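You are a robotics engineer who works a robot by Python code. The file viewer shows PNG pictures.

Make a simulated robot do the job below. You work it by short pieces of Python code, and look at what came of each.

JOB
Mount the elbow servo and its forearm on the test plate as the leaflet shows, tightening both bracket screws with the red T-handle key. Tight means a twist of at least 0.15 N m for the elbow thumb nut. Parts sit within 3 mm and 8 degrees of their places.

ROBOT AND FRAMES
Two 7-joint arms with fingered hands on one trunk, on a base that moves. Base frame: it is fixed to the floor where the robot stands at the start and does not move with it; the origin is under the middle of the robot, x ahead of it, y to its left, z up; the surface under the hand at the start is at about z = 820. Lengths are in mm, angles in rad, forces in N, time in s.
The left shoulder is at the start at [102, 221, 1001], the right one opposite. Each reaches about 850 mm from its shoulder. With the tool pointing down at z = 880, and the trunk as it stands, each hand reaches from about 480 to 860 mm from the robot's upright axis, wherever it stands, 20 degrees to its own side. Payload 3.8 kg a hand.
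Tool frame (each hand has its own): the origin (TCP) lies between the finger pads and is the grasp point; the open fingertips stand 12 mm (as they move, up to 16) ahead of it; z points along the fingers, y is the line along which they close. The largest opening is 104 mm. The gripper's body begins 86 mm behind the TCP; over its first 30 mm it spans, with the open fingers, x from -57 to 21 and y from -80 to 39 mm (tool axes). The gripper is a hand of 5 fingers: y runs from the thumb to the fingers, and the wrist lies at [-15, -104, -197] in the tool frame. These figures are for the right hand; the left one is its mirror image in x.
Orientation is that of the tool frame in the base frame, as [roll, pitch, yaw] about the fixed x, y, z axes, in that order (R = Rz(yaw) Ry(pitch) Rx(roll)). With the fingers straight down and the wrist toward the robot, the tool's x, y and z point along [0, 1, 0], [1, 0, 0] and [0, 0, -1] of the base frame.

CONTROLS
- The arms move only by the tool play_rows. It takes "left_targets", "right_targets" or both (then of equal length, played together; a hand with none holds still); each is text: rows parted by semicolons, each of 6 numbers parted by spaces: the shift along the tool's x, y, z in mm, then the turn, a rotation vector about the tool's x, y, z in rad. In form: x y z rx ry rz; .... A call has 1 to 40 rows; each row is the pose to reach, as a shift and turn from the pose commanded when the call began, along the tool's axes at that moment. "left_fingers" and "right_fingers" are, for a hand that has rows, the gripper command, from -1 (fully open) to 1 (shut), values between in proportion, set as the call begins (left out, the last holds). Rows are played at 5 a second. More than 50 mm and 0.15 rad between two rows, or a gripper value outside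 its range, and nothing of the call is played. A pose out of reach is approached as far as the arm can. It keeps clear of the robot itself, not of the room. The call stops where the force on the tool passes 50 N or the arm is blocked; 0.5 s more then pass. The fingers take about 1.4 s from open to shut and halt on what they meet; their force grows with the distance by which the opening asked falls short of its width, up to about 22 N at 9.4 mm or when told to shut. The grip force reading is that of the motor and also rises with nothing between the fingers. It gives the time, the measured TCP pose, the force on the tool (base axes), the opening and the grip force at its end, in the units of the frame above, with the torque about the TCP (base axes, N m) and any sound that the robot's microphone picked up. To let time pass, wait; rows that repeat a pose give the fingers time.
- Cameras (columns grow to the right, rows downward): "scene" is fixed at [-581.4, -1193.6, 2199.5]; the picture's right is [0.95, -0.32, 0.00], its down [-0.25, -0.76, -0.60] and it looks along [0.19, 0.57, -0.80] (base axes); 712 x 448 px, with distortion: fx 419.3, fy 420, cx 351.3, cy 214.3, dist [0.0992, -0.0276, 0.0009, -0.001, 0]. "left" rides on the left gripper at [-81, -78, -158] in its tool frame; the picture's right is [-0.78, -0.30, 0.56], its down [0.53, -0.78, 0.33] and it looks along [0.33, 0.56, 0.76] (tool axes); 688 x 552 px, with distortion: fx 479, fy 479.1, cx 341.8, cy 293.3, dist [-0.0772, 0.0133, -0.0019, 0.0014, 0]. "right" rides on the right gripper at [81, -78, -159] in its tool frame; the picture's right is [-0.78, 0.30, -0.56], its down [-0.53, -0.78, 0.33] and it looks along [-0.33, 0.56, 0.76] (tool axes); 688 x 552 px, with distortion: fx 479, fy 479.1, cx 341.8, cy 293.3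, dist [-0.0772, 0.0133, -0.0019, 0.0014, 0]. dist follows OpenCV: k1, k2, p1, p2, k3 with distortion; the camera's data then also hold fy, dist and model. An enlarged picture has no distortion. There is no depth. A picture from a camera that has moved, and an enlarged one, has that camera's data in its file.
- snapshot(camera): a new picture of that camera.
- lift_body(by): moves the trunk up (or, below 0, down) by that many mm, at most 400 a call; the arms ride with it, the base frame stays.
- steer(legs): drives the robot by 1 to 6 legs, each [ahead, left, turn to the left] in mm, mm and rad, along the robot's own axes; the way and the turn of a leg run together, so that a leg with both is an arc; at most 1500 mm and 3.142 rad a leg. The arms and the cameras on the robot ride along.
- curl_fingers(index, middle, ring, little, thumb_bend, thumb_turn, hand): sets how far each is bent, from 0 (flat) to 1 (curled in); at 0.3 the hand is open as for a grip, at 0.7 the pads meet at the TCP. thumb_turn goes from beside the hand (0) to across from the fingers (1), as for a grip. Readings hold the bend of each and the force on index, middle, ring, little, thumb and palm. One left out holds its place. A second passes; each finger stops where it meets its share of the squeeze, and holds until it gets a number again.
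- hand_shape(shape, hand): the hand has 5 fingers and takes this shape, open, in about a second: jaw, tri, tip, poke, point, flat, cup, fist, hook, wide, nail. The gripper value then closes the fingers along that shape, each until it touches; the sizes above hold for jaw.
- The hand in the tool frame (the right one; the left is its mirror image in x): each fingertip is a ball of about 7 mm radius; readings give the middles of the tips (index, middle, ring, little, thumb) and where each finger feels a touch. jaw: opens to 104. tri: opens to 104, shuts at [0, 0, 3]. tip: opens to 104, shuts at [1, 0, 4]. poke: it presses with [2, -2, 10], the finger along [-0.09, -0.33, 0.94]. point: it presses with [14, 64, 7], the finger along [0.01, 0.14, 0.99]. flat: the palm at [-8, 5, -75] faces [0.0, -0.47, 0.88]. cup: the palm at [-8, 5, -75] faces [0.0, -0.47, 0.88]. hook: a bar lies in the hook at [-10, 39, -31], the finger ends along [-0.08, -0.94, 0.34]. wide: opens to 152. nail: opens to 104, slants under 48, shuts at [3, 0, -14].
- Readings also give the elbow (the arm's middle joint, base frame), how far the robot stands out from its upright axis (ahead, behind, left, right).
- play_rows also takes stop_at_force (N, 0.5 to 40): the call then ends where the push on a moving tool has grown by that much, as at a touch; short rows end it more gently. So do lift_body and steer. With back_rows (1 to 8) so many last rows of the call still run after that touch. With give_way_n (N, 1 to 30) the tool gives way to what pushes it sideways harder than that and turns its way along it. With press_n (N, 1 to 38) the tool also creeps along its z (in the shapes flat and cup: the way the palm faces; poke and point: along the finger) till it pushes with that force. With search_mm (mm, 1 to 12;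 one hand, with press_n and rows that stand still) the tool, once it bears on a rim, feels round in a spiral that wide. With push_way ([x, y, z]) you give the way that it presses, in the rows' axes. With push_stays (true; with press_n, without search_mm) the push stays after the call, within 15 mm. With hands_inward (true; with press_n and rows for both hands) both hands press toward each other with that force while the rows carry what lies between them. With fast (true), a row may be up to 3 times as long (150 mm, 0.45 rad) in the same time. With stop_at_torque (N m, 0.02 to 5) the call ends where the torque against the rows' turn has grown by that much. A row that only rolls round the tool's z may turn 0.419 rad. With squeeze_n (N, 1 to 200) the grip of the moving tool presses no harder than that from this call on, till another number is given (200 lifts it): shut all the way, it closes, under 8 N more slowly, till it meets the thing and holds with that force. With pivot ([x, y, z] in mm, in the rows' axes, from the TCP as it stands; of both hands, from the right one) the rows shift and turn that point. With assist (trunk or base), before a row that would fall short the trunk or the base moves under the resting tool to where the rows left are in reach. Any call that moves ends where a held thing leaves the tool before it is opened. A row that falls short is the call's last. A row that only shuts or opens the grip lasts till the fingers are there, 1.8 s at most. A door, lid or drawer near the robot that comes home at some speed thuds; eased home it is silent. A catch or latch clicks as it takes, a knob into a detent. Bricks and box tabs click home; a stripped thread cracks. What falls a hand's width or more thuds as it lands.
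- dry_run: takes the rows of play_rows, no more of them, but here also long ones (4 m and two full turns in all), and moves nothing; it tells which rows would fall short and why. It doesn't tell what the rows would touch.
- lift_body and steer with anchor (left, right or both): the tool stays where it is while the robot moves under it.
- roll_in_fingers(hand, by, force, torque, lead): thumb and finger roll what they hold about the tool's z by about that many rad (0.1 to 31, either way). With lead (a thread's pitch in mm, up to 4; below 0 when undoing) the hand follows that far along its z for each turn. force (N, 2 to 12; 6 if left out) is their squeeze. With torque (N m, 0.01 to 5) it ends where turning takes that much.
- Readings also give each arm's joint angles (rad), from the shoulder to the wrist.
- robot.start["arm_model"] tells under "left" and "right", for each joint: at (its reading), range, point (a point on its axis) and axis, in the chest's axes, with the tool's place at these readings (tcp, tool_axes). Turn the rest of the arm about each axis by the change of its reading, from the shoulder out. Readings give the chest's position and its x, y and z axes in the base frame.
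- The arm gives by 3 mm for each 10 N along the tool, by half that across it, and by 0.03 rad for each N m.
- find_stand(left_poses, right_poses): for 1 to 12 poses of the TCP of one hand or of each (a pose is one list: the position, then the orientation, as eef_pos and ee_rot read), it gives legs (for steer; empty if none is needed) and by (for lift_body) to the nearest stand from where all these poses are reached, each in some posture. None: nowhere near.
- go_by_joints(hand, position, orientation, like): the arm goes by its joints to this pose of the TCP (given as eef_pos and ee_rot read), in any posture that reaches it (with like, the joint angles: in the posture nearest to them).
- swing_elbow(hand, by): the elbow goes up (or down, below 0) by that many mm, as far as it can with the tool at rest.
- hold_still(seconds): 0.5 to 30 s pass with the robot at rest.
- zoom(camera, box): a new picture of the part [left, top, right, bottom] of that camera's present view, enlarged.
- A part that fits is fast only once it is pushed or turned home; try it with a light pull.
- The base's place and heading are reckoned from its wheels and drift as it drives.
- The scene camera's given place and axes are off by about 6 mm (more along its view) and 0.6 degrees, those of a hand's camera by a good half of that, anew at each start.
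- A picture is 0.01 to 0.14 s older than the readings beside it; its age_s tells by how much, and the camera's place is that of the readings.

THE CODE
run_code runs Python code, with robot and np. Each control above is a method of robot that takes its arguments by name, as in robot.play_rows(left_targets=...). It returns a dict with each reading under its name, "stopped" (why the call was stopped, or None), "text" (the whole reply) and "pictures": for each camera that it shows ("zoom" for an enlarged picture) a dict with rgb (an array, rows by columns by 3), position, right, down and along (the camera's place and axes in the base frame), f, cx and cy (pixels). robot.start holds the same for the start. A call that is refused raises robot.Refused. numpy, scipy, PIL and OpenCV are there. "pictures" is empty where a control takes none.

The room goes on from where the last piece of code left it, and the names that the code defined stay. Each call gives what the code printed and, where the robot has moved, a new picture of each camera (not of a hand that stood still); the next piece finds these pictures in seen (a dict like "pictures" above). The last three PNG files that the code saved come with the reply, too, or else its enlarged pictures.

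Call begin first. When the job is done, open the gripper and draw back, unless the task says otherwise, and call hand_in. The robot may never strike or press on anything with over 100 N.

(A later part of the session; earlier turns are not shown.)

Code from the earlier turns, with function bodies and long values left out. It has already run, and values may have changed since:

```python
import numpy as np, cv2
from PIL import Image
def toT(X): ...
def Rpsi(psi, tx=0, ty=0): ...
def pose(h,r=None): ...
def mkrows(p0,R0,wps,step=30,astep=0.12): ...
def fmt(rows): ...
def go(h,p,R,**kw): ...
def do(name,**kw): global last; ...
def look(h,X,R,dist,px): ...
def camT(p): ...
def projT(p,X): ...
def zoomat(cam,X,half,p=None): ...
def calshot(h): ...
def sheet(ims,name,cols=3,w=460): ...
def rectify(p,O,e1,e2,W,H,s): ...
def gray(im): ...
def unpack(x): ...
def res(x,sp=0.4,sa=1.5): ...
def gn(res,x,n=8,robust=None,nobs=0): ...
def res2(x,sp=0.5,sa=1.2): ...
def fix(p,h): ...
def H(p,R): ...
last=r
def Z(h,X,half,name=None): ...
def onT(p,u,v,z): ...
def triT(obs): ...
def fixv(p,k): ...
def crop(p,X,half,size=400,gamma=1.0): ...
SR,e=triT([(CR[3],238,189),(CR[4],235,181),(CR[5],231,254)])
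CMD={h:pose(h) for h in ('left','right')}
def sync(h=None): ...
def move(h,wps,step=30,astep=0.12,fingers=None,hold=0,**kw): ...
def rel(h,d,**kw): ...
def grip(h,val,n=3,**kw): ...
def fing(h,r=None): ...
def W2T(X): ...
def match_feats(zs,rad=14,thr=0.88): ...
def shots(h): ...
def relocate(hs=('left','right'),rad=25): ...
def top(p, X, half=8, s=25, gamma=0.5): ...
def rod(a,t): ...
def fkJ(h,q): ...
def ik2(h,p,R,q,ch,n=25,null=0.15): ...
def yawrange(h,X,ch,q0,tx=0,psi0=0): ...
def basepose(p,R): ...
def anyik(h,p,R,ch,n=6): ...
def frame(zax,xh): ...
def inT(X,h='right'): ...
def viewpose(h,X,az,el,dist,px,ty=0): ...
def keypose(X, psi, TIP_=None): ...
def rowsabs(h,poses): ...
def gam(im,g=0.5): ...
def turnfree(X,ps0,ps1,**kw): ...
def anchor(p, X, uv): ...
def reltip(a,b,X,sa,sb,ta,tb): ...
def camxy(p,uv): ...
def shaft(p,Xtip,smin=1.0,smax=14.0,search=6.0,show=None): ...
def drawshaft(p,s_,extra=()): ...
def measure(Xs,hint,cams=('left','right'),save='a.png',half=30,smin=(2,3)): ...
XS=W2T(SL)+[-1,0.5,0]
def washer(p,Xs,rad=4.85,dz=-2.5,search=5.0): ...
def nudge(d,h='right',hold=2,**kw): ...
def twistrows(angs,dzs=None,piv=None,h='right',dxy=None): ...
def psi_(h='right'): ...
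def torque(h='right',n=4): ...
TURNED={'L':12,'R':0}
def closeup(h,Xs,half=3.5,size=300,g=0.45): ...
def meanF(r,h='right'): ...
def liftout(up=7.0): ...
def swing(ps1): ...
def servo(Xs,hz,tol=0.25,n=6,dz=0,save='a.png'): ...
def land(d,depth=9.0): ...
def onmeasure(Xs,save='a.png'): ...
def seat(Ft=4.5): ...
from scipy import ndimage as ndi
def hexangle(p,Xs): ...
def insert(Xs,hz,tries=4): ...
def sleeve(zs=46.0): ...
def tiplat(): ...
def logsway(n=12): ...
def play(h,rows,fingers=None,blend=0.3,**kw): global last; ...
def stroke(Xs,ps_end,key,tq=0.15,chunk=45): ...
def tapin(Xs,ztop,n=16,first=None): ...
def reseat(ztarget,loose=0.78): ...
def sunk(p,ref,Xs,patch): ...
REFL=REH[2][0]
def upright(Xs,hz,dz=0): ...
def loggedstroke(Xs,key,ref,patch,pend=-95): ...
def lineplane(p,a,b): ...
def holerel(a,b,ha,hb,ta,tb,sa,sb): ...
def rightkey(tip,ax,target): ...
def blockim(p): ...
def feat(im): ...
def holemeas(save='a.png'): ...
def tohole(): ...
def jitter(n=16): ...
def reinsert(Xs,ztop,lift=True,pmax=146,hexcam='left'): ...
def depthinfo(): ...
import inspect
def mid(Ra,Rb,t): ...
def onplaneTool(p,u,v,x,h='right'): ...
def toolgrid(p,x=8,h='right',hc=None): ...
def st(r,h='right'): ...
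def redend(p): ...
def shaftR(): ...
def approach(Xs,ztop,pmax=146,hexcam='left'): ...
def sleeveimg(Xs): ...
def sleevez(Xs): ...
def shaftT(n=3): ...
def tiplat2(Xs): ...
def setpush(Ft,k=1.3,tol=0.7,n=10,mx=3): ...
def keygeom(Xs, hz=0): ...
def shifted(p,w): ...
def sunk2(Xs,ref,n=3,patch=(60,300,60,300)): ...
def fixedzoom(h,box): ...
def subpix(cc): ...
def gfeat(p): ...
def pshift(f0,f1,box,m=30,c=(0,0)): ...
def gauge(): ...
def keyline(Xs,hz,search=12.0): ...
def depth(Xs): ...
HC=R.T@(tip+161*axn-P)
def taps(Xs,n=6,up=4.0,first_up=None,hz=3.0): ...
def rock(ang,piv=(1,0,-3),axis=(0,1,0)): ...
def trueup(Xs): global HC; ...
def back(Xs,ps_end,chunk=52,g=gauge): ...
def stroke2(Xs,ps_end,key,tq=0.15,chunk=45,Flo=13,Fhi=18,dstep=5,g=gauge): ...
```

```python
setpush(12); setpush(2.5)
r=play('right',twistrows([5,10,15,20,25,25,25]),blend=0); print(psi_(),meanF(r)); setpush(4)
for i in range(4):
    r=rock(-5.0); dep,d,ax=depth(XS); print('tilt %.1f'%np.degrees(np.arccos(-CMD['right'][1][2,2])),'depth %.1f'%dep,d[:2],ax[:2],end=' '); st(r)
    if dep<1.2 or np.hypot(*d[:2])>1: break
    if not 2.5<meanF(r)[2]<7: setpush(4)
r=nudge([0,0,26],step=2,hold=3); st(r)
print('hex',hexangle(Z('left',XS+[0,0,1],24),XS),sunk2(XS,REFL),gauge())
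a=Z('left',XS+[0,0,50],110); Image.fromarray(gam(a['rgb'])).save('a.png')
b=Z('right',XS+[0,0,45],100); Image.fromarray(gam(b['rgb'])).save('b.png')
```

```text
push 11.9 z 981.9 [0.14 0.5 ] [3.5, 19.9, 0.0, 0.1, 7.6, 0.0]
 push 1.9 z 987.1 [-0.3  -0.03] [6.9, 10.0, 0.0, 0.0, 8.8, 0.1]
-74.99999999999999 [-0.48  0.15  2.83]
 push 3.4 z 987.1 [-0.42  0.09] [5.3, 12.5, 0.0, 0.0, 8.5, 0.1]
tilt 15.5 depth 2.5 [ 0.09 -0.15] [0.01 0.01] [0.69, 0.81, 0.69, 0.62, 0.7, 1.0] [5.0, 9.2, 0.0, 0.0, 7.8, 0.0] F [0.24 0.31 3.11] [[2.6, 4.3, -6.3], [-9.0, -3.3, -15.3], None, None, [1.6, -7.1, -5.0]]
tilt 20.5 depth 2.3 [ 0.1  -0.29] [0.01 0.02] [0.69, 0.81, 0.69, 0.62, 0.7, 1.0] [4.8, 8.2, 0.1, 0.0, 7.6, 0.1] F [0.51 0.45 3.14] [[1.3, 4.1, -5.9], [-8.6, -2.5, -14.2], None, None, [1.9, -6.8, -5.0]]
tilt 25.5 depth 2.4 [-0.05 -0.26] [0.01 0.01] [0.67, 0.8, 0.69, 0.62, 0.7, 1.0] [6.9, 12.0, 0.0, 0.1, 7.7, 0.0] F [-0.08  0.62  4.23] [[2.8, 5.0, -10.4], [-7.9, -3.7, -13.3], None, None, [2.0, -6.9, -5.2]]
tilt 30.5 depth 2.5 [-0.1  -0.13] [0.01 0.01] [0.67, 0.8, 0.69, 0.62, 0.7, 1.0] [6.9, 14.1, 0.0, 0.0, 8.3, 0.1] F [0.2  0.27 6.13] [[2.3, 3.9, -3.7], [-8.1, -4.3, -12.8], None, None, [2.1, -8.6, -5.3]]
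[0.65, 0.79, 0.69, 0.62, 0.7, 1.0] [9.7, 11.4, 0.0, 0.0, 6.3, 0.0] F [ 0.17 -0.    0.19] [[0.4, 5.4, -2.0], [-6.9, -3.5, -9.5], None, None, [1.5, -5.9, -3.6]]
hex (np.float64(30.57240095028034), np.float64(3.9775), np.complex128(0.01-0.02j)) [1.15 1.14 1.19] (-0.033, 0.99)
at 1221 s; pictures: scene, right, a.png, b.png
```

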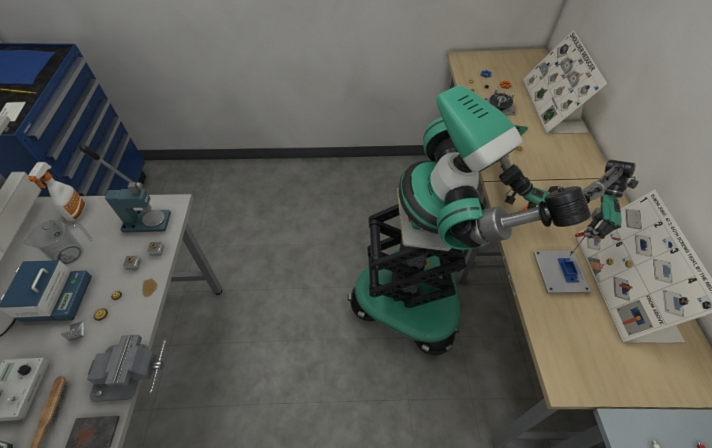

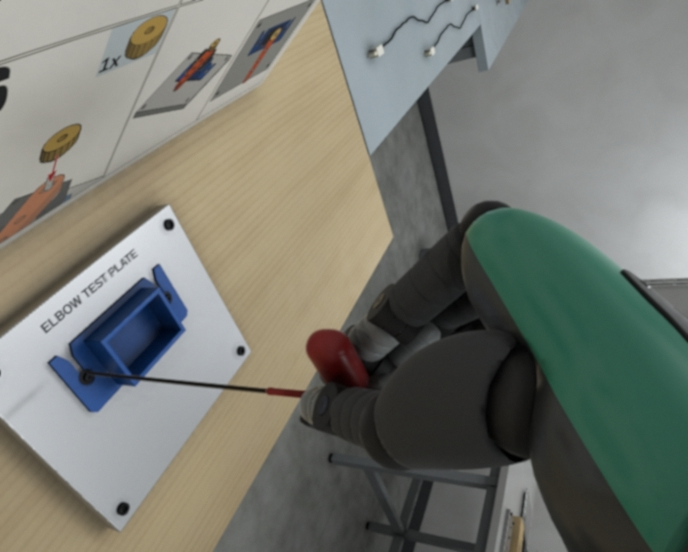

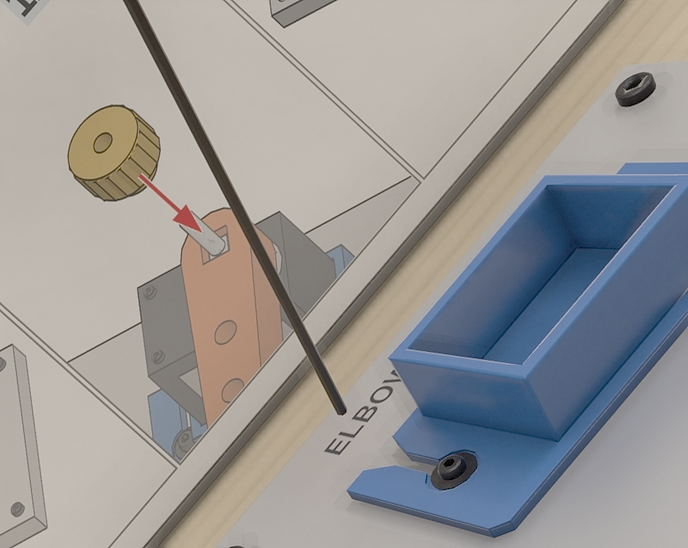

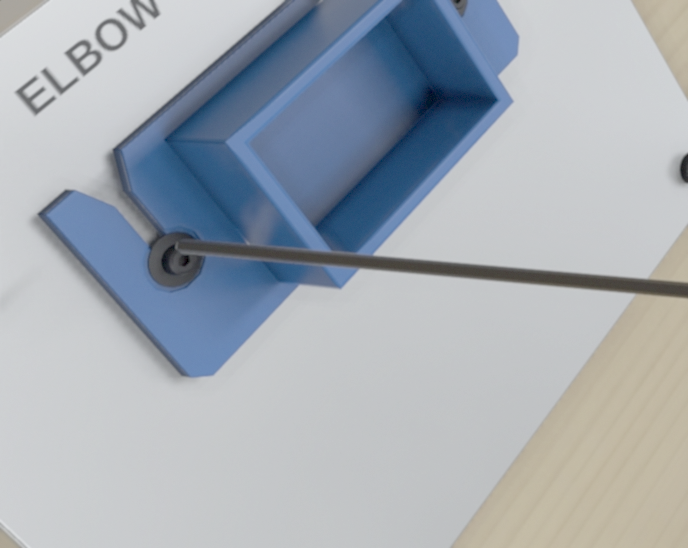

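```python
A=anchor(a,XS,(453,463)); B=anchor(b,XS,(185,260))
tp,e=triT([(A,341,411),(B,181,245)]); print('tip',tp-XS,e)
n1,_=lineplane(A,(341,411),(131,2)); n2,_=lineplane(B,(181,245),(686,290)); ax=np.cross(n1,n2); ax/=np.linalg.norm(ax)*np.sign(ax[2])
TIP=inT(tp); HC=inT(tp+161*ax); print(ax,TIP,HC)
XR=W2T(SR)+[-1,0.5,0]; print(XR,camT(a)[0])
for az,el,dist in ((165,38,320),(168,36,300),(162,42,320)):
    p_,R_,x=viewpose('left',XR,az,el,dist,(520,190)); print(p_,x,robot.dry_run(left_targets=fmt(mkrows(*CMD['left'],[(p_,R_)],30,0.12)))['text'][:200])
print(toT(last['right_elbow']),toT(last['left_elbow']) if 'left_elbow' in last else None)
```

```text
tip [13.06  7.68 21.07] [0.01, 0.01]
[-0.06 -0.06  1.  ] [ 81.11  -6.57 129.7 ] [-9.92  0.28 -2.92]
[ 592.22 -559.87  839.67] [ 371.72 -359.09 1036.3 ]
[ 482.78 -437.14  908.6 ] [-10.34 -17.55] every row is in reach
left fingertips at the last pose, as now bent (base frame): [[343.0, -578.0, 907.0], [351.0, -562.0, 908.0], [322.0, -529.0, 958.0], [324.0, -517.0, 963.0], [317.0, -554.0, 898.0
[ 490.26 -445.86  892.26] [ -7.46 -19.56] every row is in reach
left fingertips at the last pose, as now bent (base frame): [[348.0, -588.0, 891.0], [356.0, -572.0, 892.0], [323.0, -539.0, 940.0], [325.0, -528.0, 946.0], [321.0, -566.0, 881.0
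[ 493.73 -433.25  917.51] [-13.06 -13.54] every row is in reach
left fingertips at the last pose, as now bent (base frame): [[353.0, -578.0, 914.0], [363.0, -563.0, 916.0], [338.0, -530.0, 968.0], [342.0, -519.0, 974.0], [328.0, -553.0, 908.0
[ 406.92 -566.31 1258.9 ] [414.31  41.8  931.4 ]
at 1221 s; pictures: scene
```

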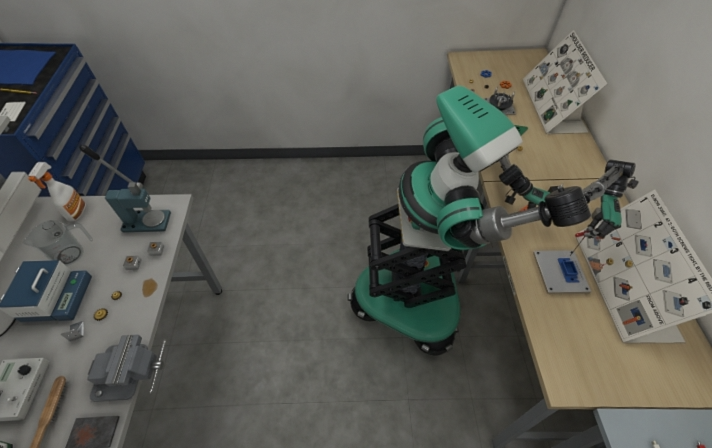

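```python
P,R=CMD['right']
r=nudge([0,0,25],step=10,hold=0)
wps=[(np.array([595,-520,1035.]),Rpsi(-75,0,-8))]; r=move('right',wps,step=15,astep=0.1); print(CMD['right'][1]@[0,0,1])
wps=[(np.array([592,-545,1035.]),Rpsi(ps,0,-8)) for ps in (-25,25,75,130)]; r=move('right',wps,step=20,astep=0.13,hold=1); st(r); print(psi_(),r['right_joint angles'])
pv2,Rv2,x=viewpose('left',XR,165,38,320,(520,190)); r=go('left',pv2,Rv2,hold=2)
rows=mkrows(*CMD['right'],[keypose(XR+[0,0,32],130)],10,0.06); print(robot.dry_run(right_targets=fmt(rows))['text'][:200])
```

```text
[-0.13 -0.04 -0.99]
[0.65, 0.78, 0.69, 0.62, 0.7, 1.0] [9.5, 10.5, 0.1, 0.0, 6.1, 0.0] F [-0.7  -0.43 -0.4 ] [[0.9, 5.8, -2.4], [-7.1, -1.9, -8.9], None, None, [1.7, -6.0, -4.1]]
130.0108125825586 [2.243, 1.042, -1.723, 1.468, 2.452, -1.808, -1.698]
short by 2.8 mm 0.3 deg
every row is in reach
right fingertips at the last pose, as now bent (base frame): [[391.0, -706.0, 1021.0], [396.0, -721.0, 1041.0], [410.0, -697.0, 1041.0], [411.0, -685.0, 1060.0], [396.0, -722.0,
at 1231 s; pictures: scene, right, left
```

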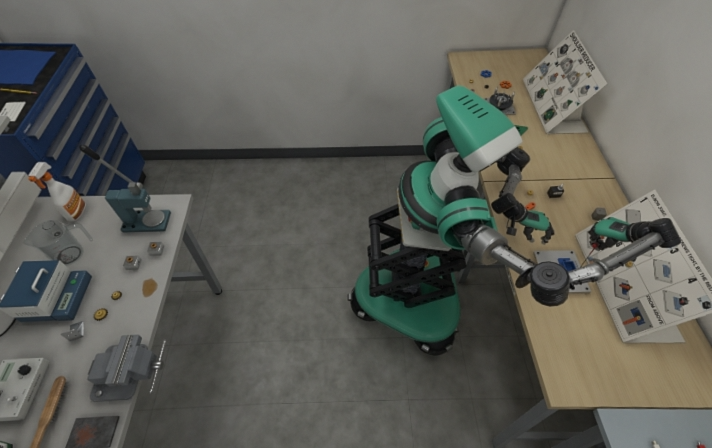

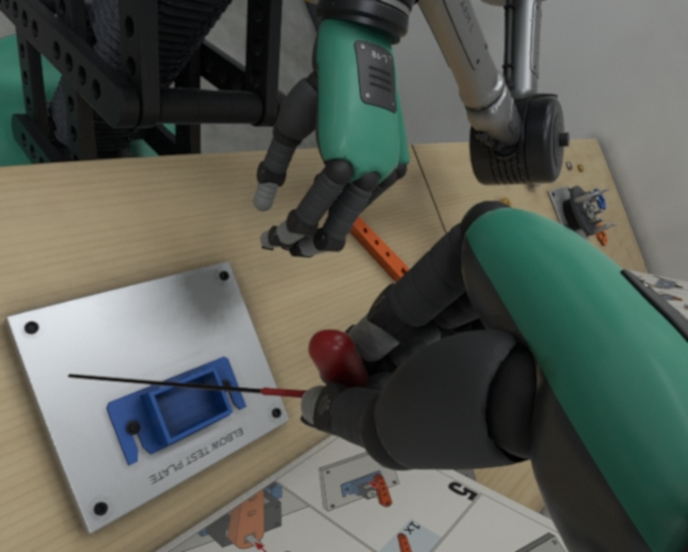

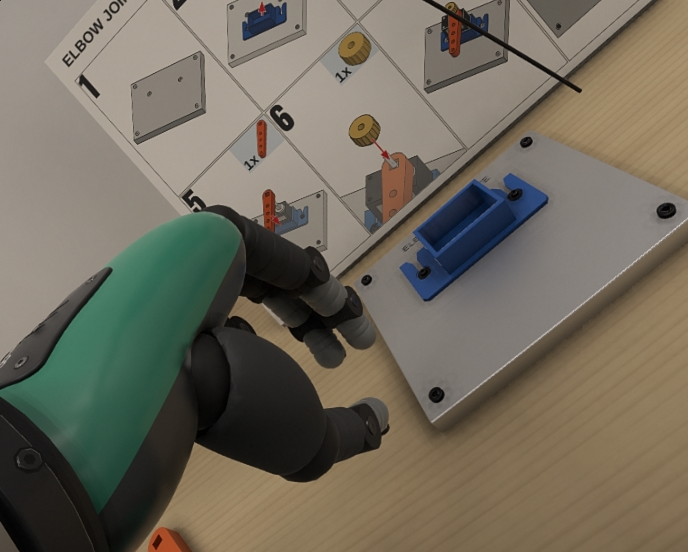

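```python
print('left elbow',toT(last['left_elbow']))
pl=fix(robot.snapshot(camera='left')['pictures']['left'],'left'); pr=fix(robot.snapshot(camera='right')['pictures']['right'],'right')
tp,e=triT([(pl,579,90),(pr,70,376)]); n1,_=lineplane(pl,(579,90),(425,1)); n2,_=lineplane(pr,(70,376),(262,390)); ax=np.cross(n1,n2); ax/=np.linalg.norm(ax)*np.sign(ax[2])
print(tp,e,ax,inT(tp),inT(tp+161*ax)); TIP=inT(tp); HC=inT(tp+161*ax)
r=go('right',*keypose(XR+[0,0,32],130),step=10,astep=0.06,hold=2); st(r); print(psi_())
a=Z('left',XR+[0,0,15],50); b=Z('right',XR+[0,0,15],50); sheet([gam(a['rgb']),gam(b['rgb'])],'a.png',2,688)
```

```text
left elbow [ 455.6  -104.55  967.4 ]
[ 548.18 -599.41  896.57] [0.72, 0.72] [0.31 0.39 0.87] [ 86.02 -13.34 127.42] [-12.43   2.76   1.05]
short by 2.0 mm 0.5 deg
[0.65, 0.78, 0.69, 0.62, 0.7, 1.0] [9.5, 9.7, 0.0, 0.1, 6.1, 0.1] F [-0.22  0.    0.02] [[0.8, 6.2, -2.1], [-7.3, -2.4, -8.7], None, None, [0.8, -5.4, -4.8]]
131.87881165760297
at 1234 s; pictures: scene, right, a.png
```

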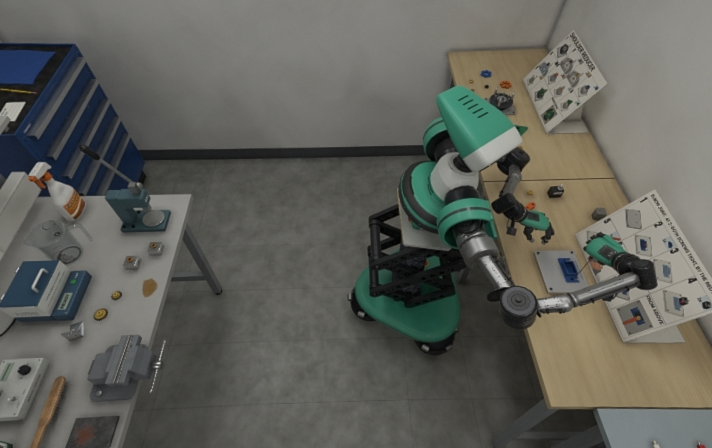

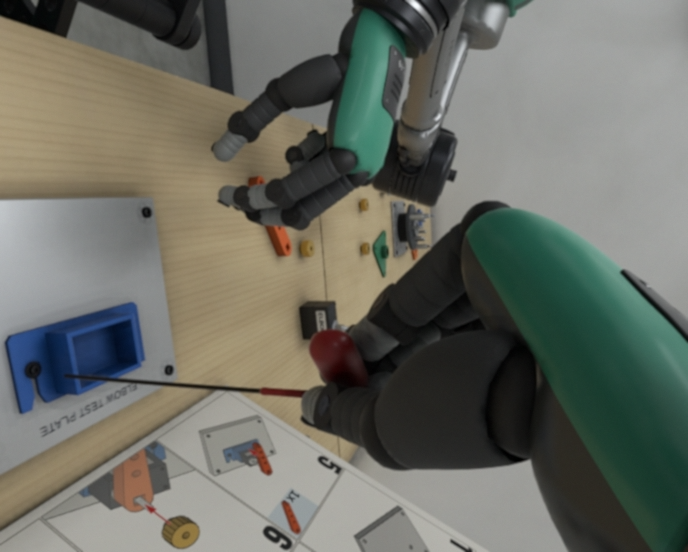

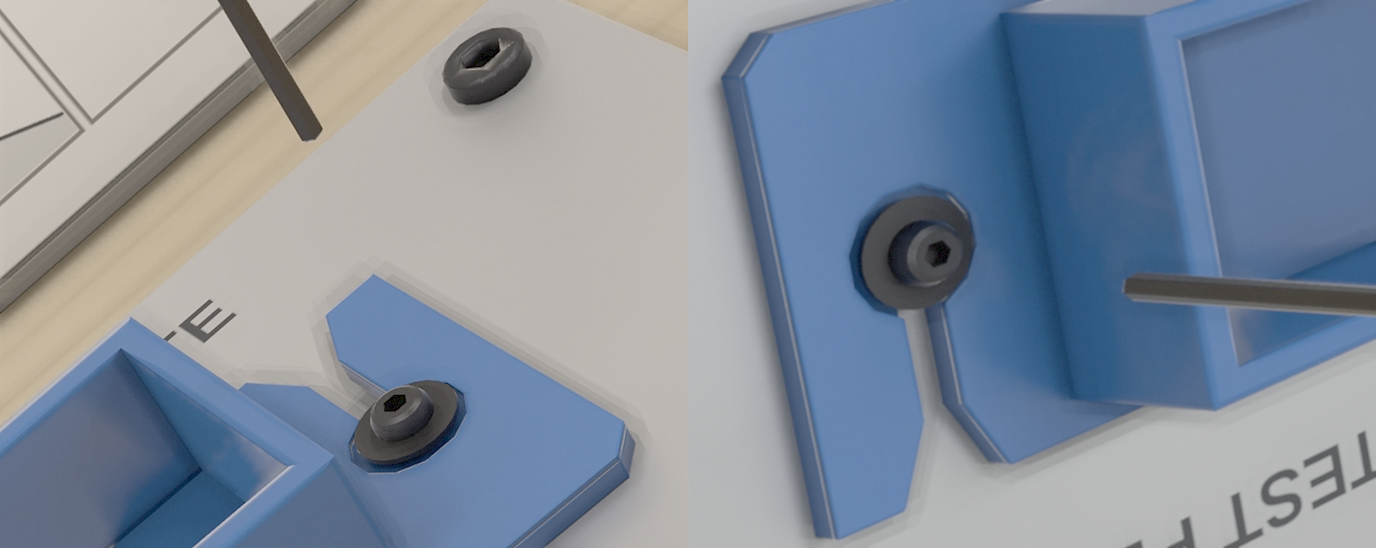

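```python
A=anchor(a,XR,(395,402)); B=anchor(b,XR,(248,252))
tp,e=triT([(A,311,133),(B,443,286)]); print('tip',tp-XR,e); hz=tp[2]-XR[2]; print('hex',hexangle(Z('left',XR+[0,0,1],24),XR))
r=nudge([-(tp-XR)[0],-(tp-XR)[1],14-hz],step=4,hold=3)
upright(XR,14,dz=-5); d,ax=keyline(XR,9); print(d,ax,psi_())
pl=fix(robot.snapshot(camera='left')['pictures']['left'],'left'); c=projT(pl,XR)[0]; BOXR=[int(c[0]-33),int(c[1]-22),int(c[0]+27),int(c[1]+26)]
GR=fixedzoom('left',BOXR); Image.fromarray(gam(GR['rgb'])).save('b.png')
a=Z('left',XR+[0,0,5],18); b=Z('right',XR+[0,0,5],18); sheet([gam(a['rgb']),gam(b['rgb'])],'a.png',2,688); st(last)
```

```text
tip [-0.3  -5.66 29.99] [0.06, 0.06]
hex (np.float64(30.77068875809664), np.float64(3.956875), np.complex128(-0.09-0.02j))
 keyline [ 0.17 -0.61 14.  ] [0.003, 0.009, 1.0] [0.17, 0.78, 0.5, 0.73]
[-0.75 -0.56  9.  ] [ 0.01 -0.    1.  ] 131.92969501898023
[0.65, 0.78, 0.69, 0.62, 0.7, 1.0] [9.6, 9.8, 0.0, 0.1, 6.2, 0.1] F [-0.04  0.05 -0.28] [[0.7, 6.2, -1.9], [-7.0, -1.5, -9.9], None, None, [1.4, -6.1, -4.2]]
at 1237 s; pictures: scene, right, b.png, a.png
```

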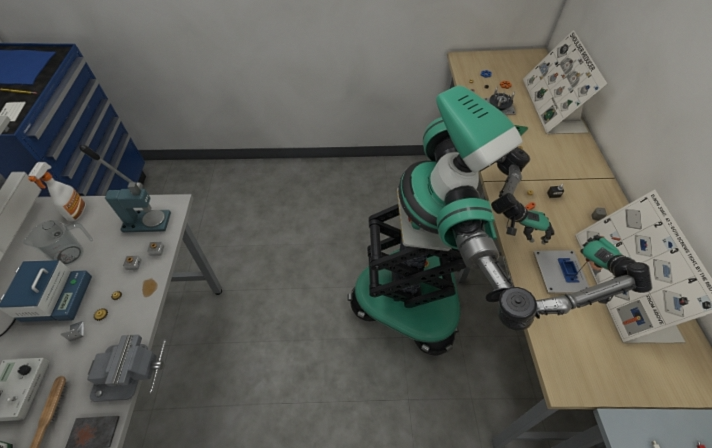

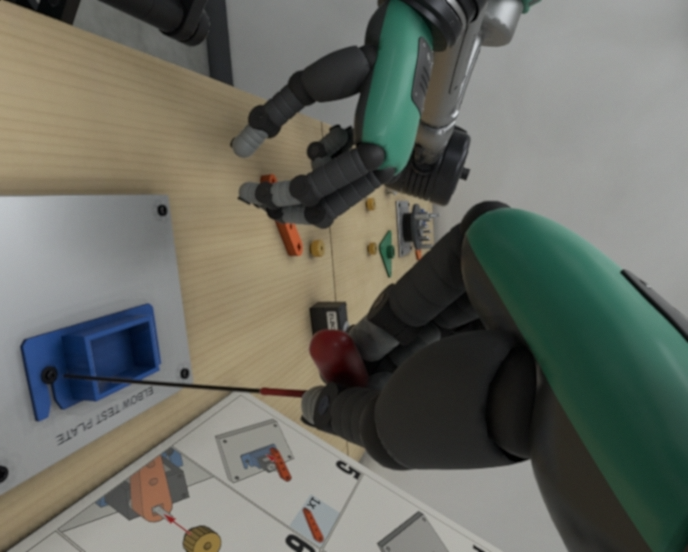

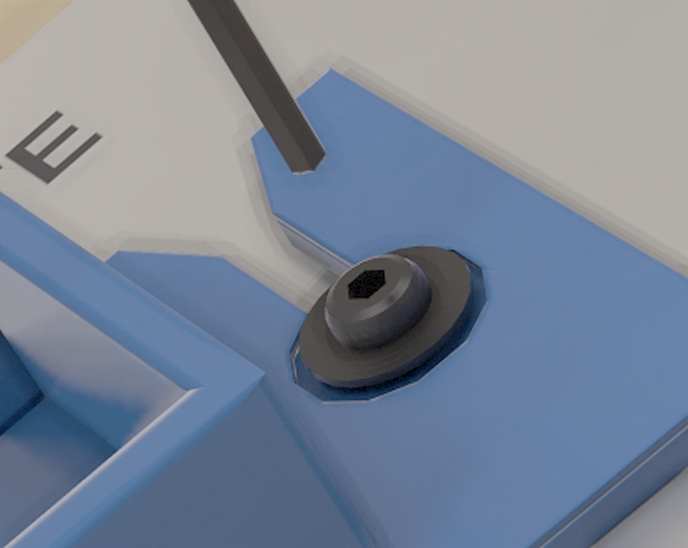

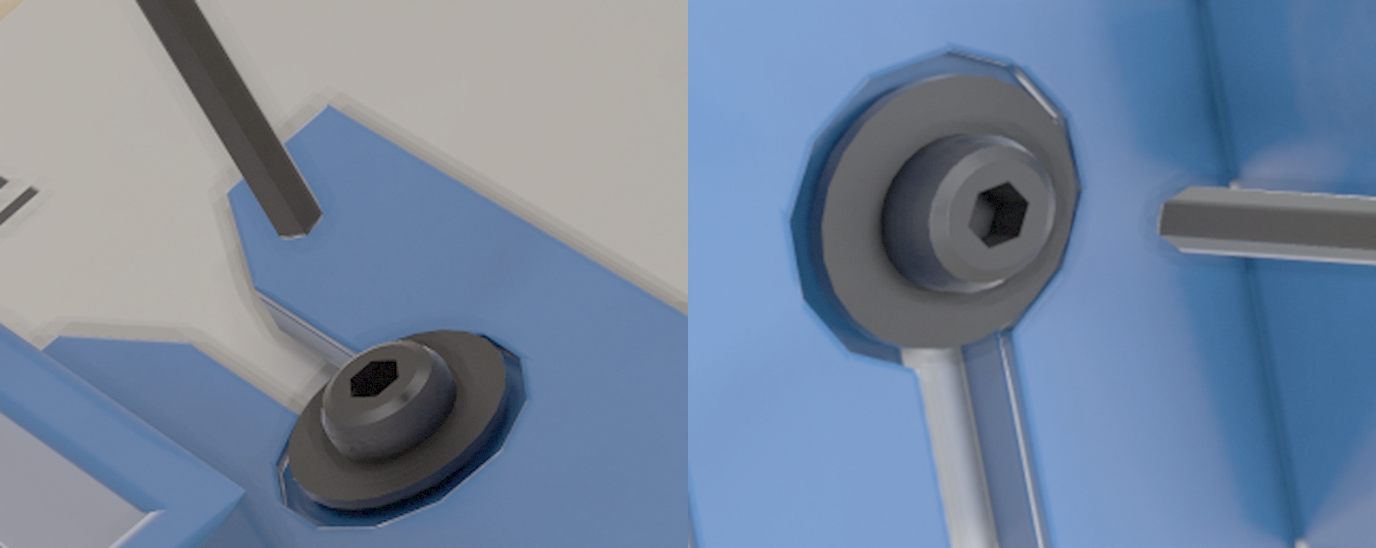

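```python
def edgeang(p,pts,z):
    X=[onT(p,u,v,z) for u,v in pts]; an=[np.degrees(np.arctan2(*(X[i+1]-X[i])[[1,0]])) for i in range(len(X)-1)]
    return np.degrees(np.angle(np.mean(np.exp(6j*np.radians(an)))))/6%60,np.round(np.array(an)%60,0)
kL=edgeang(a,[(279,236),(304,236),(322,218)],XR[2]+8); sL=edgeang(a,[(351,378),(352,395),(374,395),(398,378),(396,360),(374,361),(351,378)],XR[2])
kR=edgeang(b,[(u-688,v) for u,v in [(1185,187),(1164,201),(1159,235),(1183,252)]],XR[2]+8); sR=edgeang(b,[(u-688,v) for u,v in [(1008,182),(980,195),(970,227),(986,248),(1019,237),(1028,202),(1008,182)]],XR[2])
print(kL,sL,kR,sR)
uv,ws,C=washer(GR,XR); q=anchor(GR,C,uv); cR=projT(q,XR)[0]; dzR=projT(q,XR+[0,0,-1])[0]-cR; print(cR,dzR); FR0=gfeat(GR); HBR=[338,305,432,352]; FBR=[175,330,285,420]
def gaugeR():
    f=gfeat(fixedzoom('left',BOXR)); s2,m2=pshift(FR0,f,FBR); best=None
    s1,m1=pshift(FR0,f,HBR,m=24,c=s2+dzR*0.5); d=s1-s2
    return round(float(d@dzR/(dzR@dzR)),3),round(float(m1),2)
print(gaugeR())
```

```text
(np.float64(32.97325423687842), array([27., 39.])) (np.float64(27.77803933817242), array([29., 29., 23., 30., 31., 25.])) (np.float64(41.55961390299816), array([44., 40., 41.])) (np.float64(30.766560727089885), array([35., 30., 26., 28., 33., 33.]))
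[365.46 283.36] [ 7.17 11.87]
(0.003, 0.99)
at 1237 s; pictures: 3497_zoom.png
```

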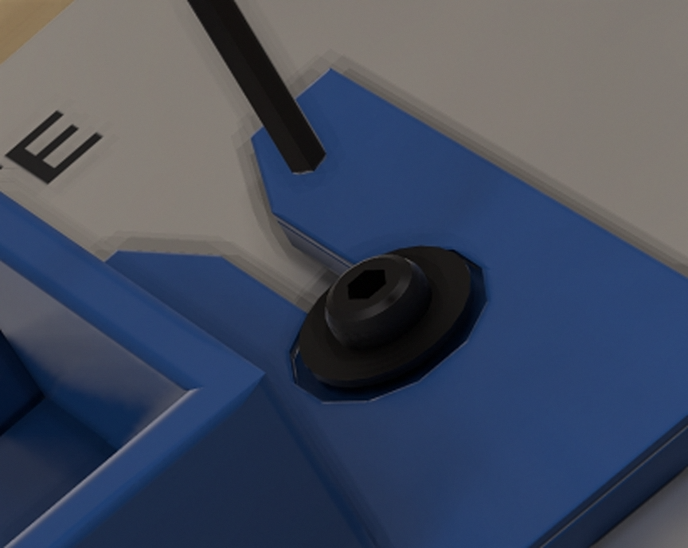

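```python
d,ax=keyline(XR,8); P,R=CMD['right']; axn=ax/np.linalg.norm(ax); HC=R.T@(XR+d+161*axn-pose('right')[0]); print(HC)
r=swing(psi_()-8); d,ax=keyline(XR,8); print(d,ax)
r=nudge([-d[0],-d[1],0],hold=2)
print(taps(XR,n=5,first_up=-4.5)); st(last)
```

```text
[-9.81 -1.02  1.91]
[0.7  1.25 8.  ] [-0. -0.  1.]
 tap 0 [[-0.8, -1.0], [0.1, 0.2]] to [ 0.58 -0.44] depth 19.3 down 5.4 True [ 0.  0. -1.]
 tap 1 [[0.2, -0.8], [-0.5, 1.0], [-0.4, 1.0], [-0.2, -0.2], [-0.2, -0.1], [-0.3, -0.1]] to [-0.46 -0.02] depth 19.1 down 2.8 True [-0.41 -0.02  1.7 ]
True
[0.64, 0.78, 0.69, 0.62, 0.7, 1.0] [9.5, 10.9, 0.0, 0.0, 6.0, 0.0] F [-0.41 -0.02  1.7 ] [[1.3, 6.0, -1.6], [-6.5, -3.3, -9.4], None, None, [1.1, -5.3, -3.6]]
at 1253 s; pictures: scene, right, a.png
```

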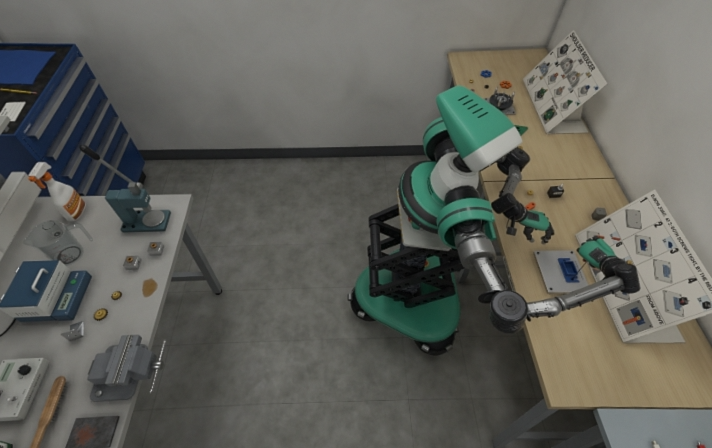

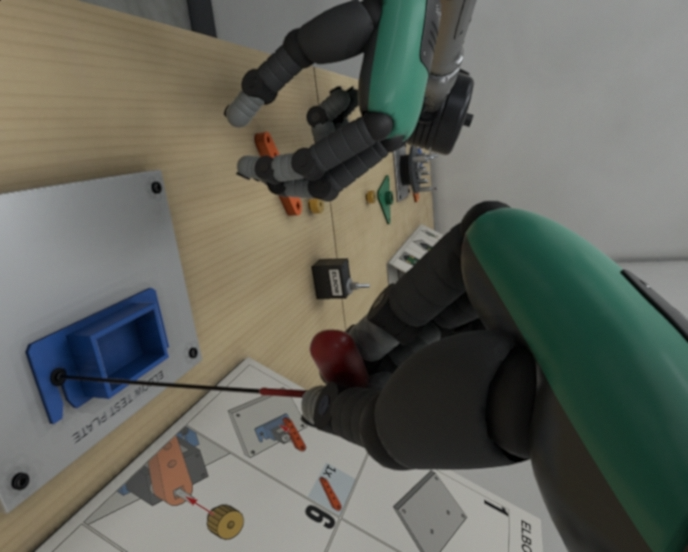

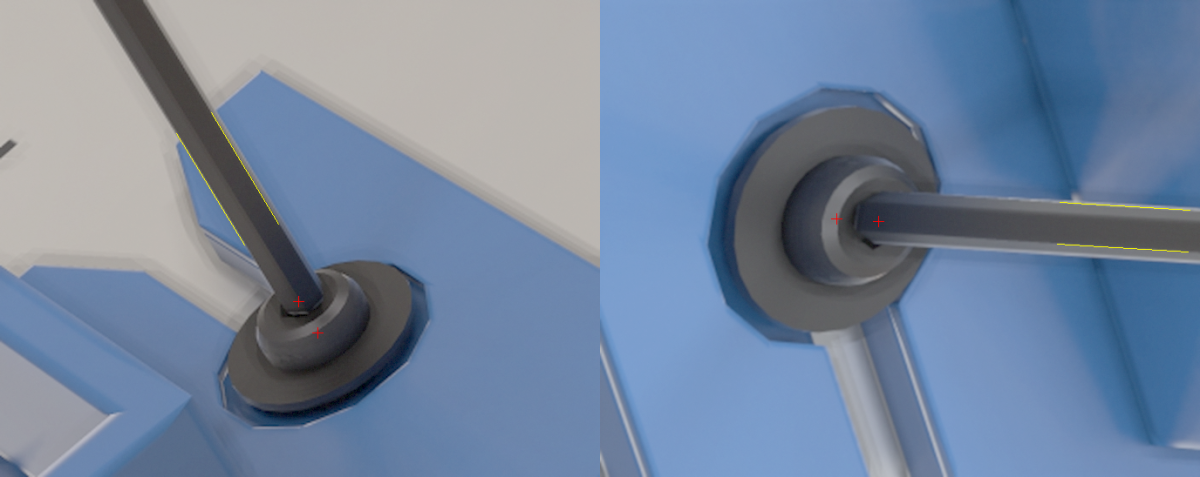

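```python
p=Z('left',XR+[0,0,114],30); Image.fromarray(gam(p['rgb'])).save('a.png')
im=cv2.GaussianBlur(p['rgb'].astype(np.float32),(0,0),1.2); red=ndi.binary_opening((im[...,0]>1.7*im[...,1]+5)&(im[...,1]<1.35*im[...,2]+3),iterations=2); Image.fromarray(np.uint8(red*255)).save('b.png')
```

```text
at 1253 s; pictures: a.png, b.png
```

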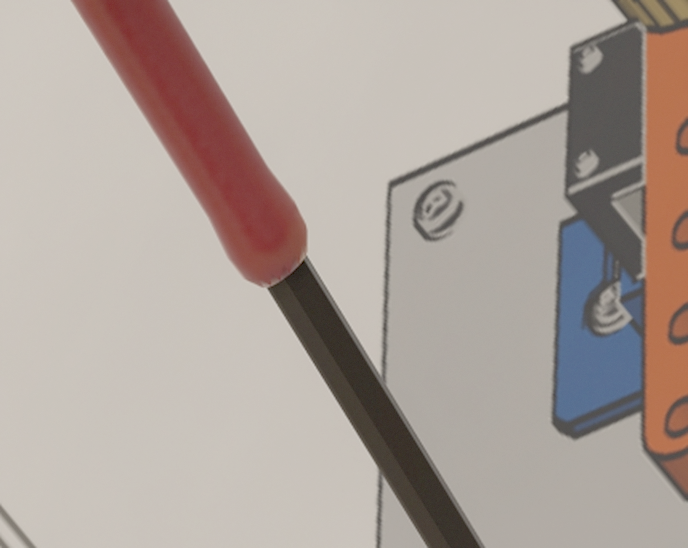

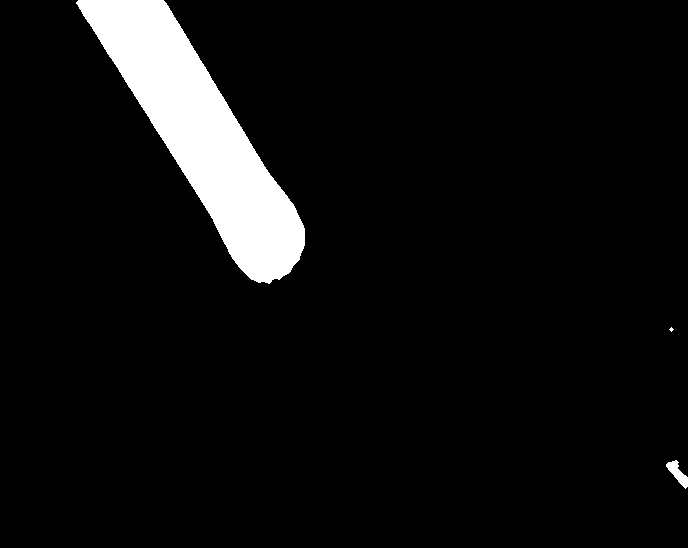

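```python
src=inspect.getsource(keygeom).replace("iterations=2); ys,xs=np.where(red)","iterations=2); lab,n=ndi.label(red); ys,xs=np.where(lab==1+np.argmax(np.bincount(lab.ravel())[1:]))"); exec(src)
print(depth(XR))
print(taps(XR,n=6)); st(last)
```

```text
(np.float64(1.0956352039936519), array([-0.45, -0.09,  0.  ]), array([0.  , 0.01, 1.  ]))
 tap 0 [[0.1, 0.3], [-0.8, 0.2], [0.4, -0.0], [-0.3, -0.2], [-0.3, -0.2], [-0.3, -0.1]] to [0.5  0.16] depth 1.1 down 4.7 True [-1.08 -0.23  1.4 ]
True
[0.64, 0.78, 0.69, 0.62, 0.7, 1.0] [9.4, 10.7, 0.0, 0.0, 6.0, 0.1] F [-1.08 -0.23  1.4 ] [[1.5, 6.5, -2.2], [-6.8, -3.1, -10.4], None, None, [1.5, -6.2, -4.5]]
at 1262 s; pictures: scene, a.png
```

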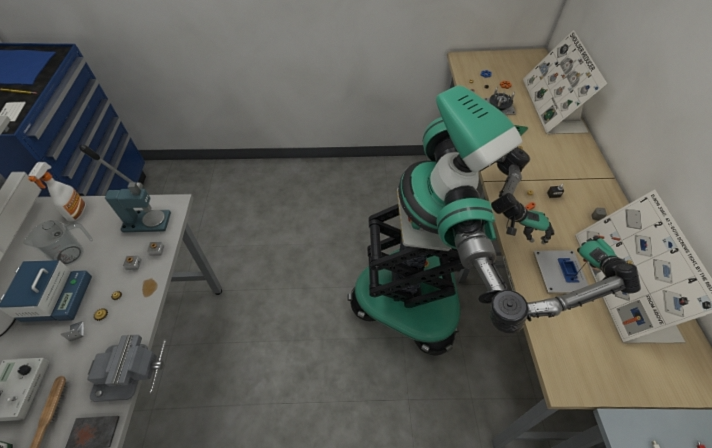

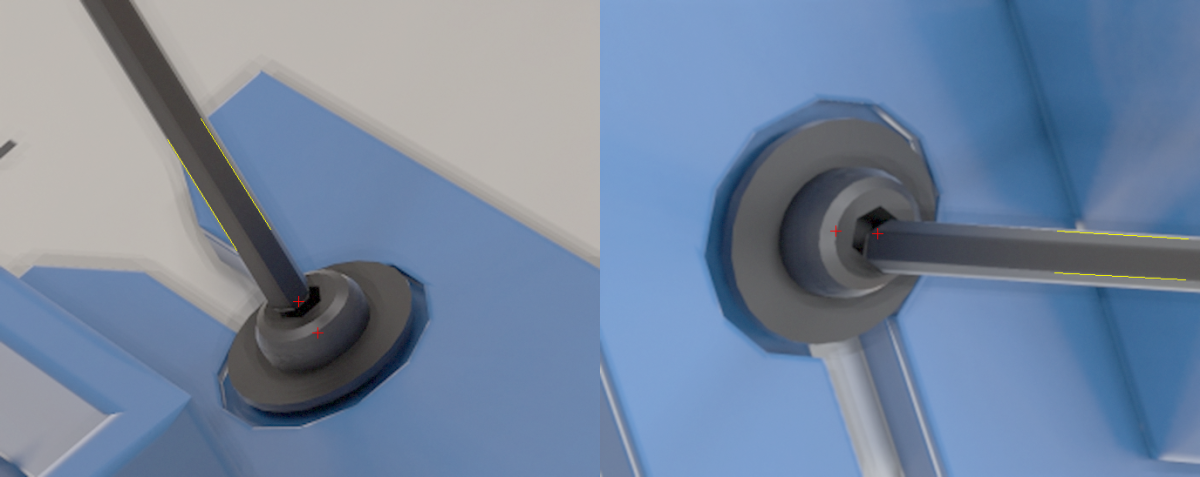

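```python
DOFF=1.1
def taps(Xs,n=6,up=4.0,first_up=None,hz=3.0):
    bias=np.zeros(2); u0=up if first_up is None else first_up
    for i in range(n):
        nudge([0,0,u0],step=1,hold=3); u0=up; z0=CMD['right'][0][2]; hist=[]
        for j in range(6):
            d,ax,info,_=measure(Xs,np.array([0,0,hz]),smin=(2,5),half=26,save=None); e=d[:2]-bias; hist.append(np.round(d[:2],1).tolist())
            if min(x[0] for x in info)<0.45 or min(x[1] for x in info)<0.08 or np.hypot(*e)>6: print('lost',d,info); return False
            if np.hypot(*e)<0.25: break
            g=1.0 if np.hypot(*e)>1 else 0.7; nudge([-e[0]*g,-e[1]*g,0],hold=3)
        r=nudge([0,0,-up-4],step=0.7,hold=0,stop_at_force=1.2); dep,_,ax=depth(Xs); dep-=DOFF; d2,_,info=onmeasure(Xs)
        print(' tap',i,hist[-1],'to',d2[:2],'depth %.1f'%dep,'down %.1f'%(z0-CMD['right'][0][2]),bool(r['stopped']),meanF(r))
        if dep<1.0 and np.hypot(*d2[:2])<0.42:
            r=nudge([0,0,-3],step=0.7,hold=3); dep,_,ax=depth(Xs); dep-=DOFF; d2,_,info=onmeasure(Xs); print('   pressed',meanF(r),d2[:2],'depth %.1f'%dep); u0=up+3
        if dep>1.0 and np.hypot(*d2[:2])<0.7: return True
        if np.hypot(*d2[:2])<1.5: bias=0.7*bias-0.3*(d2[:2]-d[:2])
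    return False
print(taps(XR,n=8)); st(last)
```

```text
tap 0 [0.2, 0.1] to [-0.1  -0.32] depth -0.1 down 4.3 True [-0.15  0.16  1.1 ]
   pressed [-0.05 -0.49  5.06] [-0.17 -0.34] depth 0.3
 tap 1 [0.1, 0.5] to [0.72 0.1 ] depth 0.2 down 3.5 True [ 0.18 -0.26  1.  ]
 tap 2 [0.0, 0.2] to [-0.31  0.16] depth 0.6 down 4.3 True [-0.08  0.6  -0.5 ]
   pressed [-0.39 -0.26  2.91] [-0.15 -0.1 ] depth 1.8
True
[0.64, 0.78, 0.69, 0.62, 0.7, 1.0] [9.3, 11.9, 0.1, 0.0, 6.2, 0.0] F [-0.39 -0.26  2.91] [[1.6, 6.0, -2.3], [-7.0, -1.9, -8.8], None, None, [0.5, -5.3, -4.2]]
at 1284 s; pictures: scene, a.png
```

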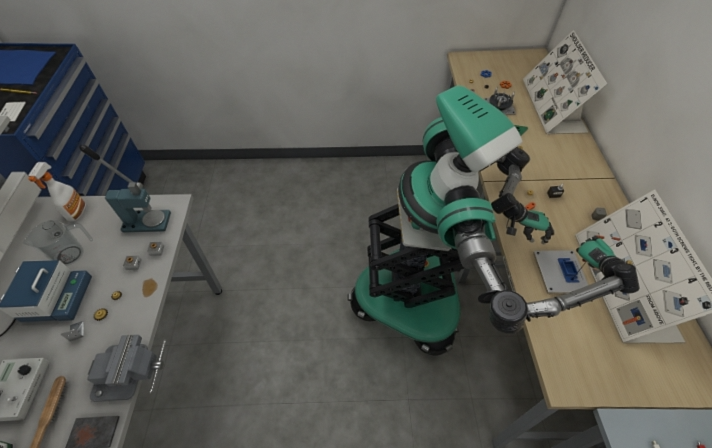

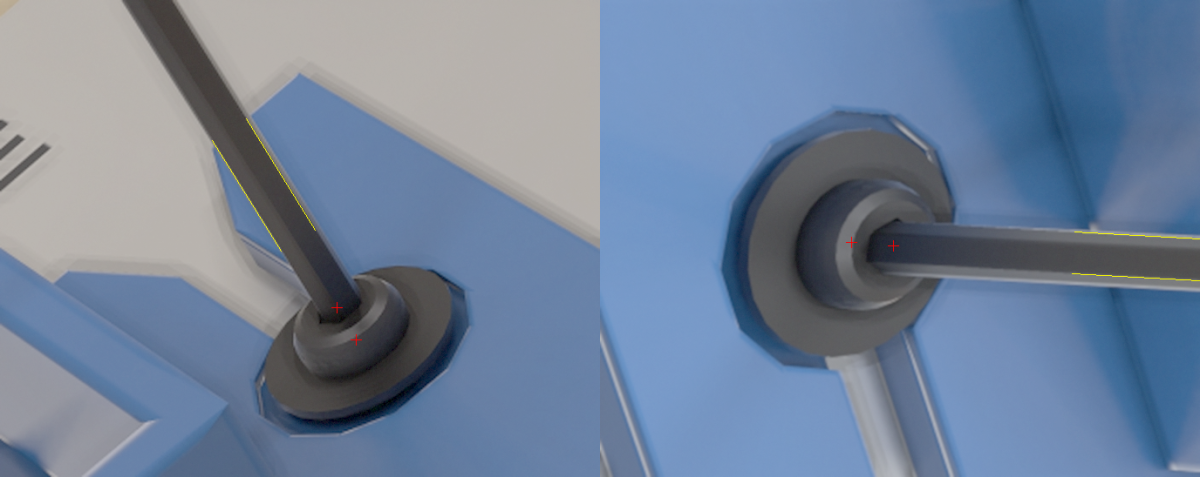

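```python
def untilt(Xs,target=10,Fp=5):
    while True:
        P,R=CMD['right']; tilt=np.degrees(np.arccos(-R[2,2]))
        if abs(tilt-target)<1: return True
        axw=np.cross(R[:,2],[0,0,-1.]); axw/=np.linalg.norm(axw); r=rock(np.clip(tilt-target,-5.5,5.5),axis=R.T@axw)
        dep,d,ax=depth(Xs); print('tilt %.1f'%np.degrees(np.arccos(-CMD['right'][1][2,2])),'depth %.1f'%(dep-DOFF),d[:2],ax[:2],end=' '); st(r)
        if r['stopped'] or dep-DOFF<1.2 or np.hypot(*d[:2])>1: return False
        if abs(meanF(r)[2]-Fp)>2: setpush(Fp)
setpush(4.5); print(untilt(XR,10,4.5)); trueup(XR); print(gaugeR(),psi_())
```

```text
push 5.0 z 991.4 [-0.41 -0.15] [9.0, 13.1, 0.1, 0.0, 6.1, 0.0]
tilt 33.3 depth 1.8 [-0.14 -0.2 ] [0.01 0.01] [0.64, 0.78, 0.69, 0.62, 0.7, 1.0] [7.3, 13.1, 0.8, 0.1, 7.2, 0.1] F [0.22 0.03 3.74] [[1.7, 6.4, -2.5], [-8.5, -0.9, -10.7], [-26.3, 4.7, 3.4], None, [0.0, -5.2, -3.3]]
tilt 27.8 depth 1.7 [-0.18  0.12] [ 0.01 -0.  ] [0.66, 0.8, 0.69, 0.62, 0.7, 1.0] [0.0, 4.3, 0.3, 0.0, 8.8, 0.1] F [ 0.1  -0.01  5.  ] [None, [-8.4, -2.1, -12.1], None, None, [0.9, -8.3, -2.6]]
tilt 22.3 depth 1.8 [-0.1   0.07] [0.01 0.  ] [0.65, 0.79, 0.7, 0.62, 0.7, 1.0] [9.2, 13.3, 2.7, 0.0, 8.0, 0.1] F [0.36 0.25 5.83] [[1.7, 4.2, -5.1], [-8.3, -3.3, -10.5], [-25.7, 3.2, 1.4], None, [1.1, -8.2, -3.2]]
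tilt 16.8 depth 1.8 [-0.16  0.07] [0.01 0.01] [0.65, 0.79, 0.7, 0.62, 0.7, 1.0] [7.4, 15.3, 3.5, 0.0, 8.4, 0.1] F [0.77 0.27 5.62] [[1.7, 4.8, -3.7], [-8.5, -3.8, -10.7], [-26.0, 3.6, 0.4], None, [1.4, -7.9, -2.4]]
tilt 11.3 depth 1.8 [-0.24  0.06] [0.02 0.01] [0.65, 0.79, 0.7, 0.62, 0.7, 1.0] [7.8, 16.3, 3.6, 0.0, 8.4, 0.0] F [0.56 0.74 7.18] [[2.5, 3.3, -3.9], [-8.5, -4.0, -10.7], [-25.8, 1.9, -0.5], None, [1.0, -8.3, -2.6]]
 push 4.2 z 991.8 [0.53 0.34] [8.1, 15.0, 3.5, 0.0, 8.3, 0.0]
tilt 10.0 depth 1.8 [-0.19 -0.02] [0.02 0.  ] [0.65, 0.79, 0.7, 0.62, 0.7, 1.0] [8.3, 15.6, 3.4, 0.0, 8.3, 0.1] F [0.67 0.45 4.5 ] [[2.0, 4.1, -3.5], [-7.5, -5.2, -11.2], [-25.4, 2.2, 0.0], None, [0.1, -7.9, -2.6]]
True
 trueup [-0.27  0.05] [0. 0.] [-13.61  -5.21  -4.81]
(0.012, 0.95) 121.94680534519405
at 1297 s; pictures: scene, right, 3813_zoom.png, 3815_zoom.png, 3816_zoom.png
```

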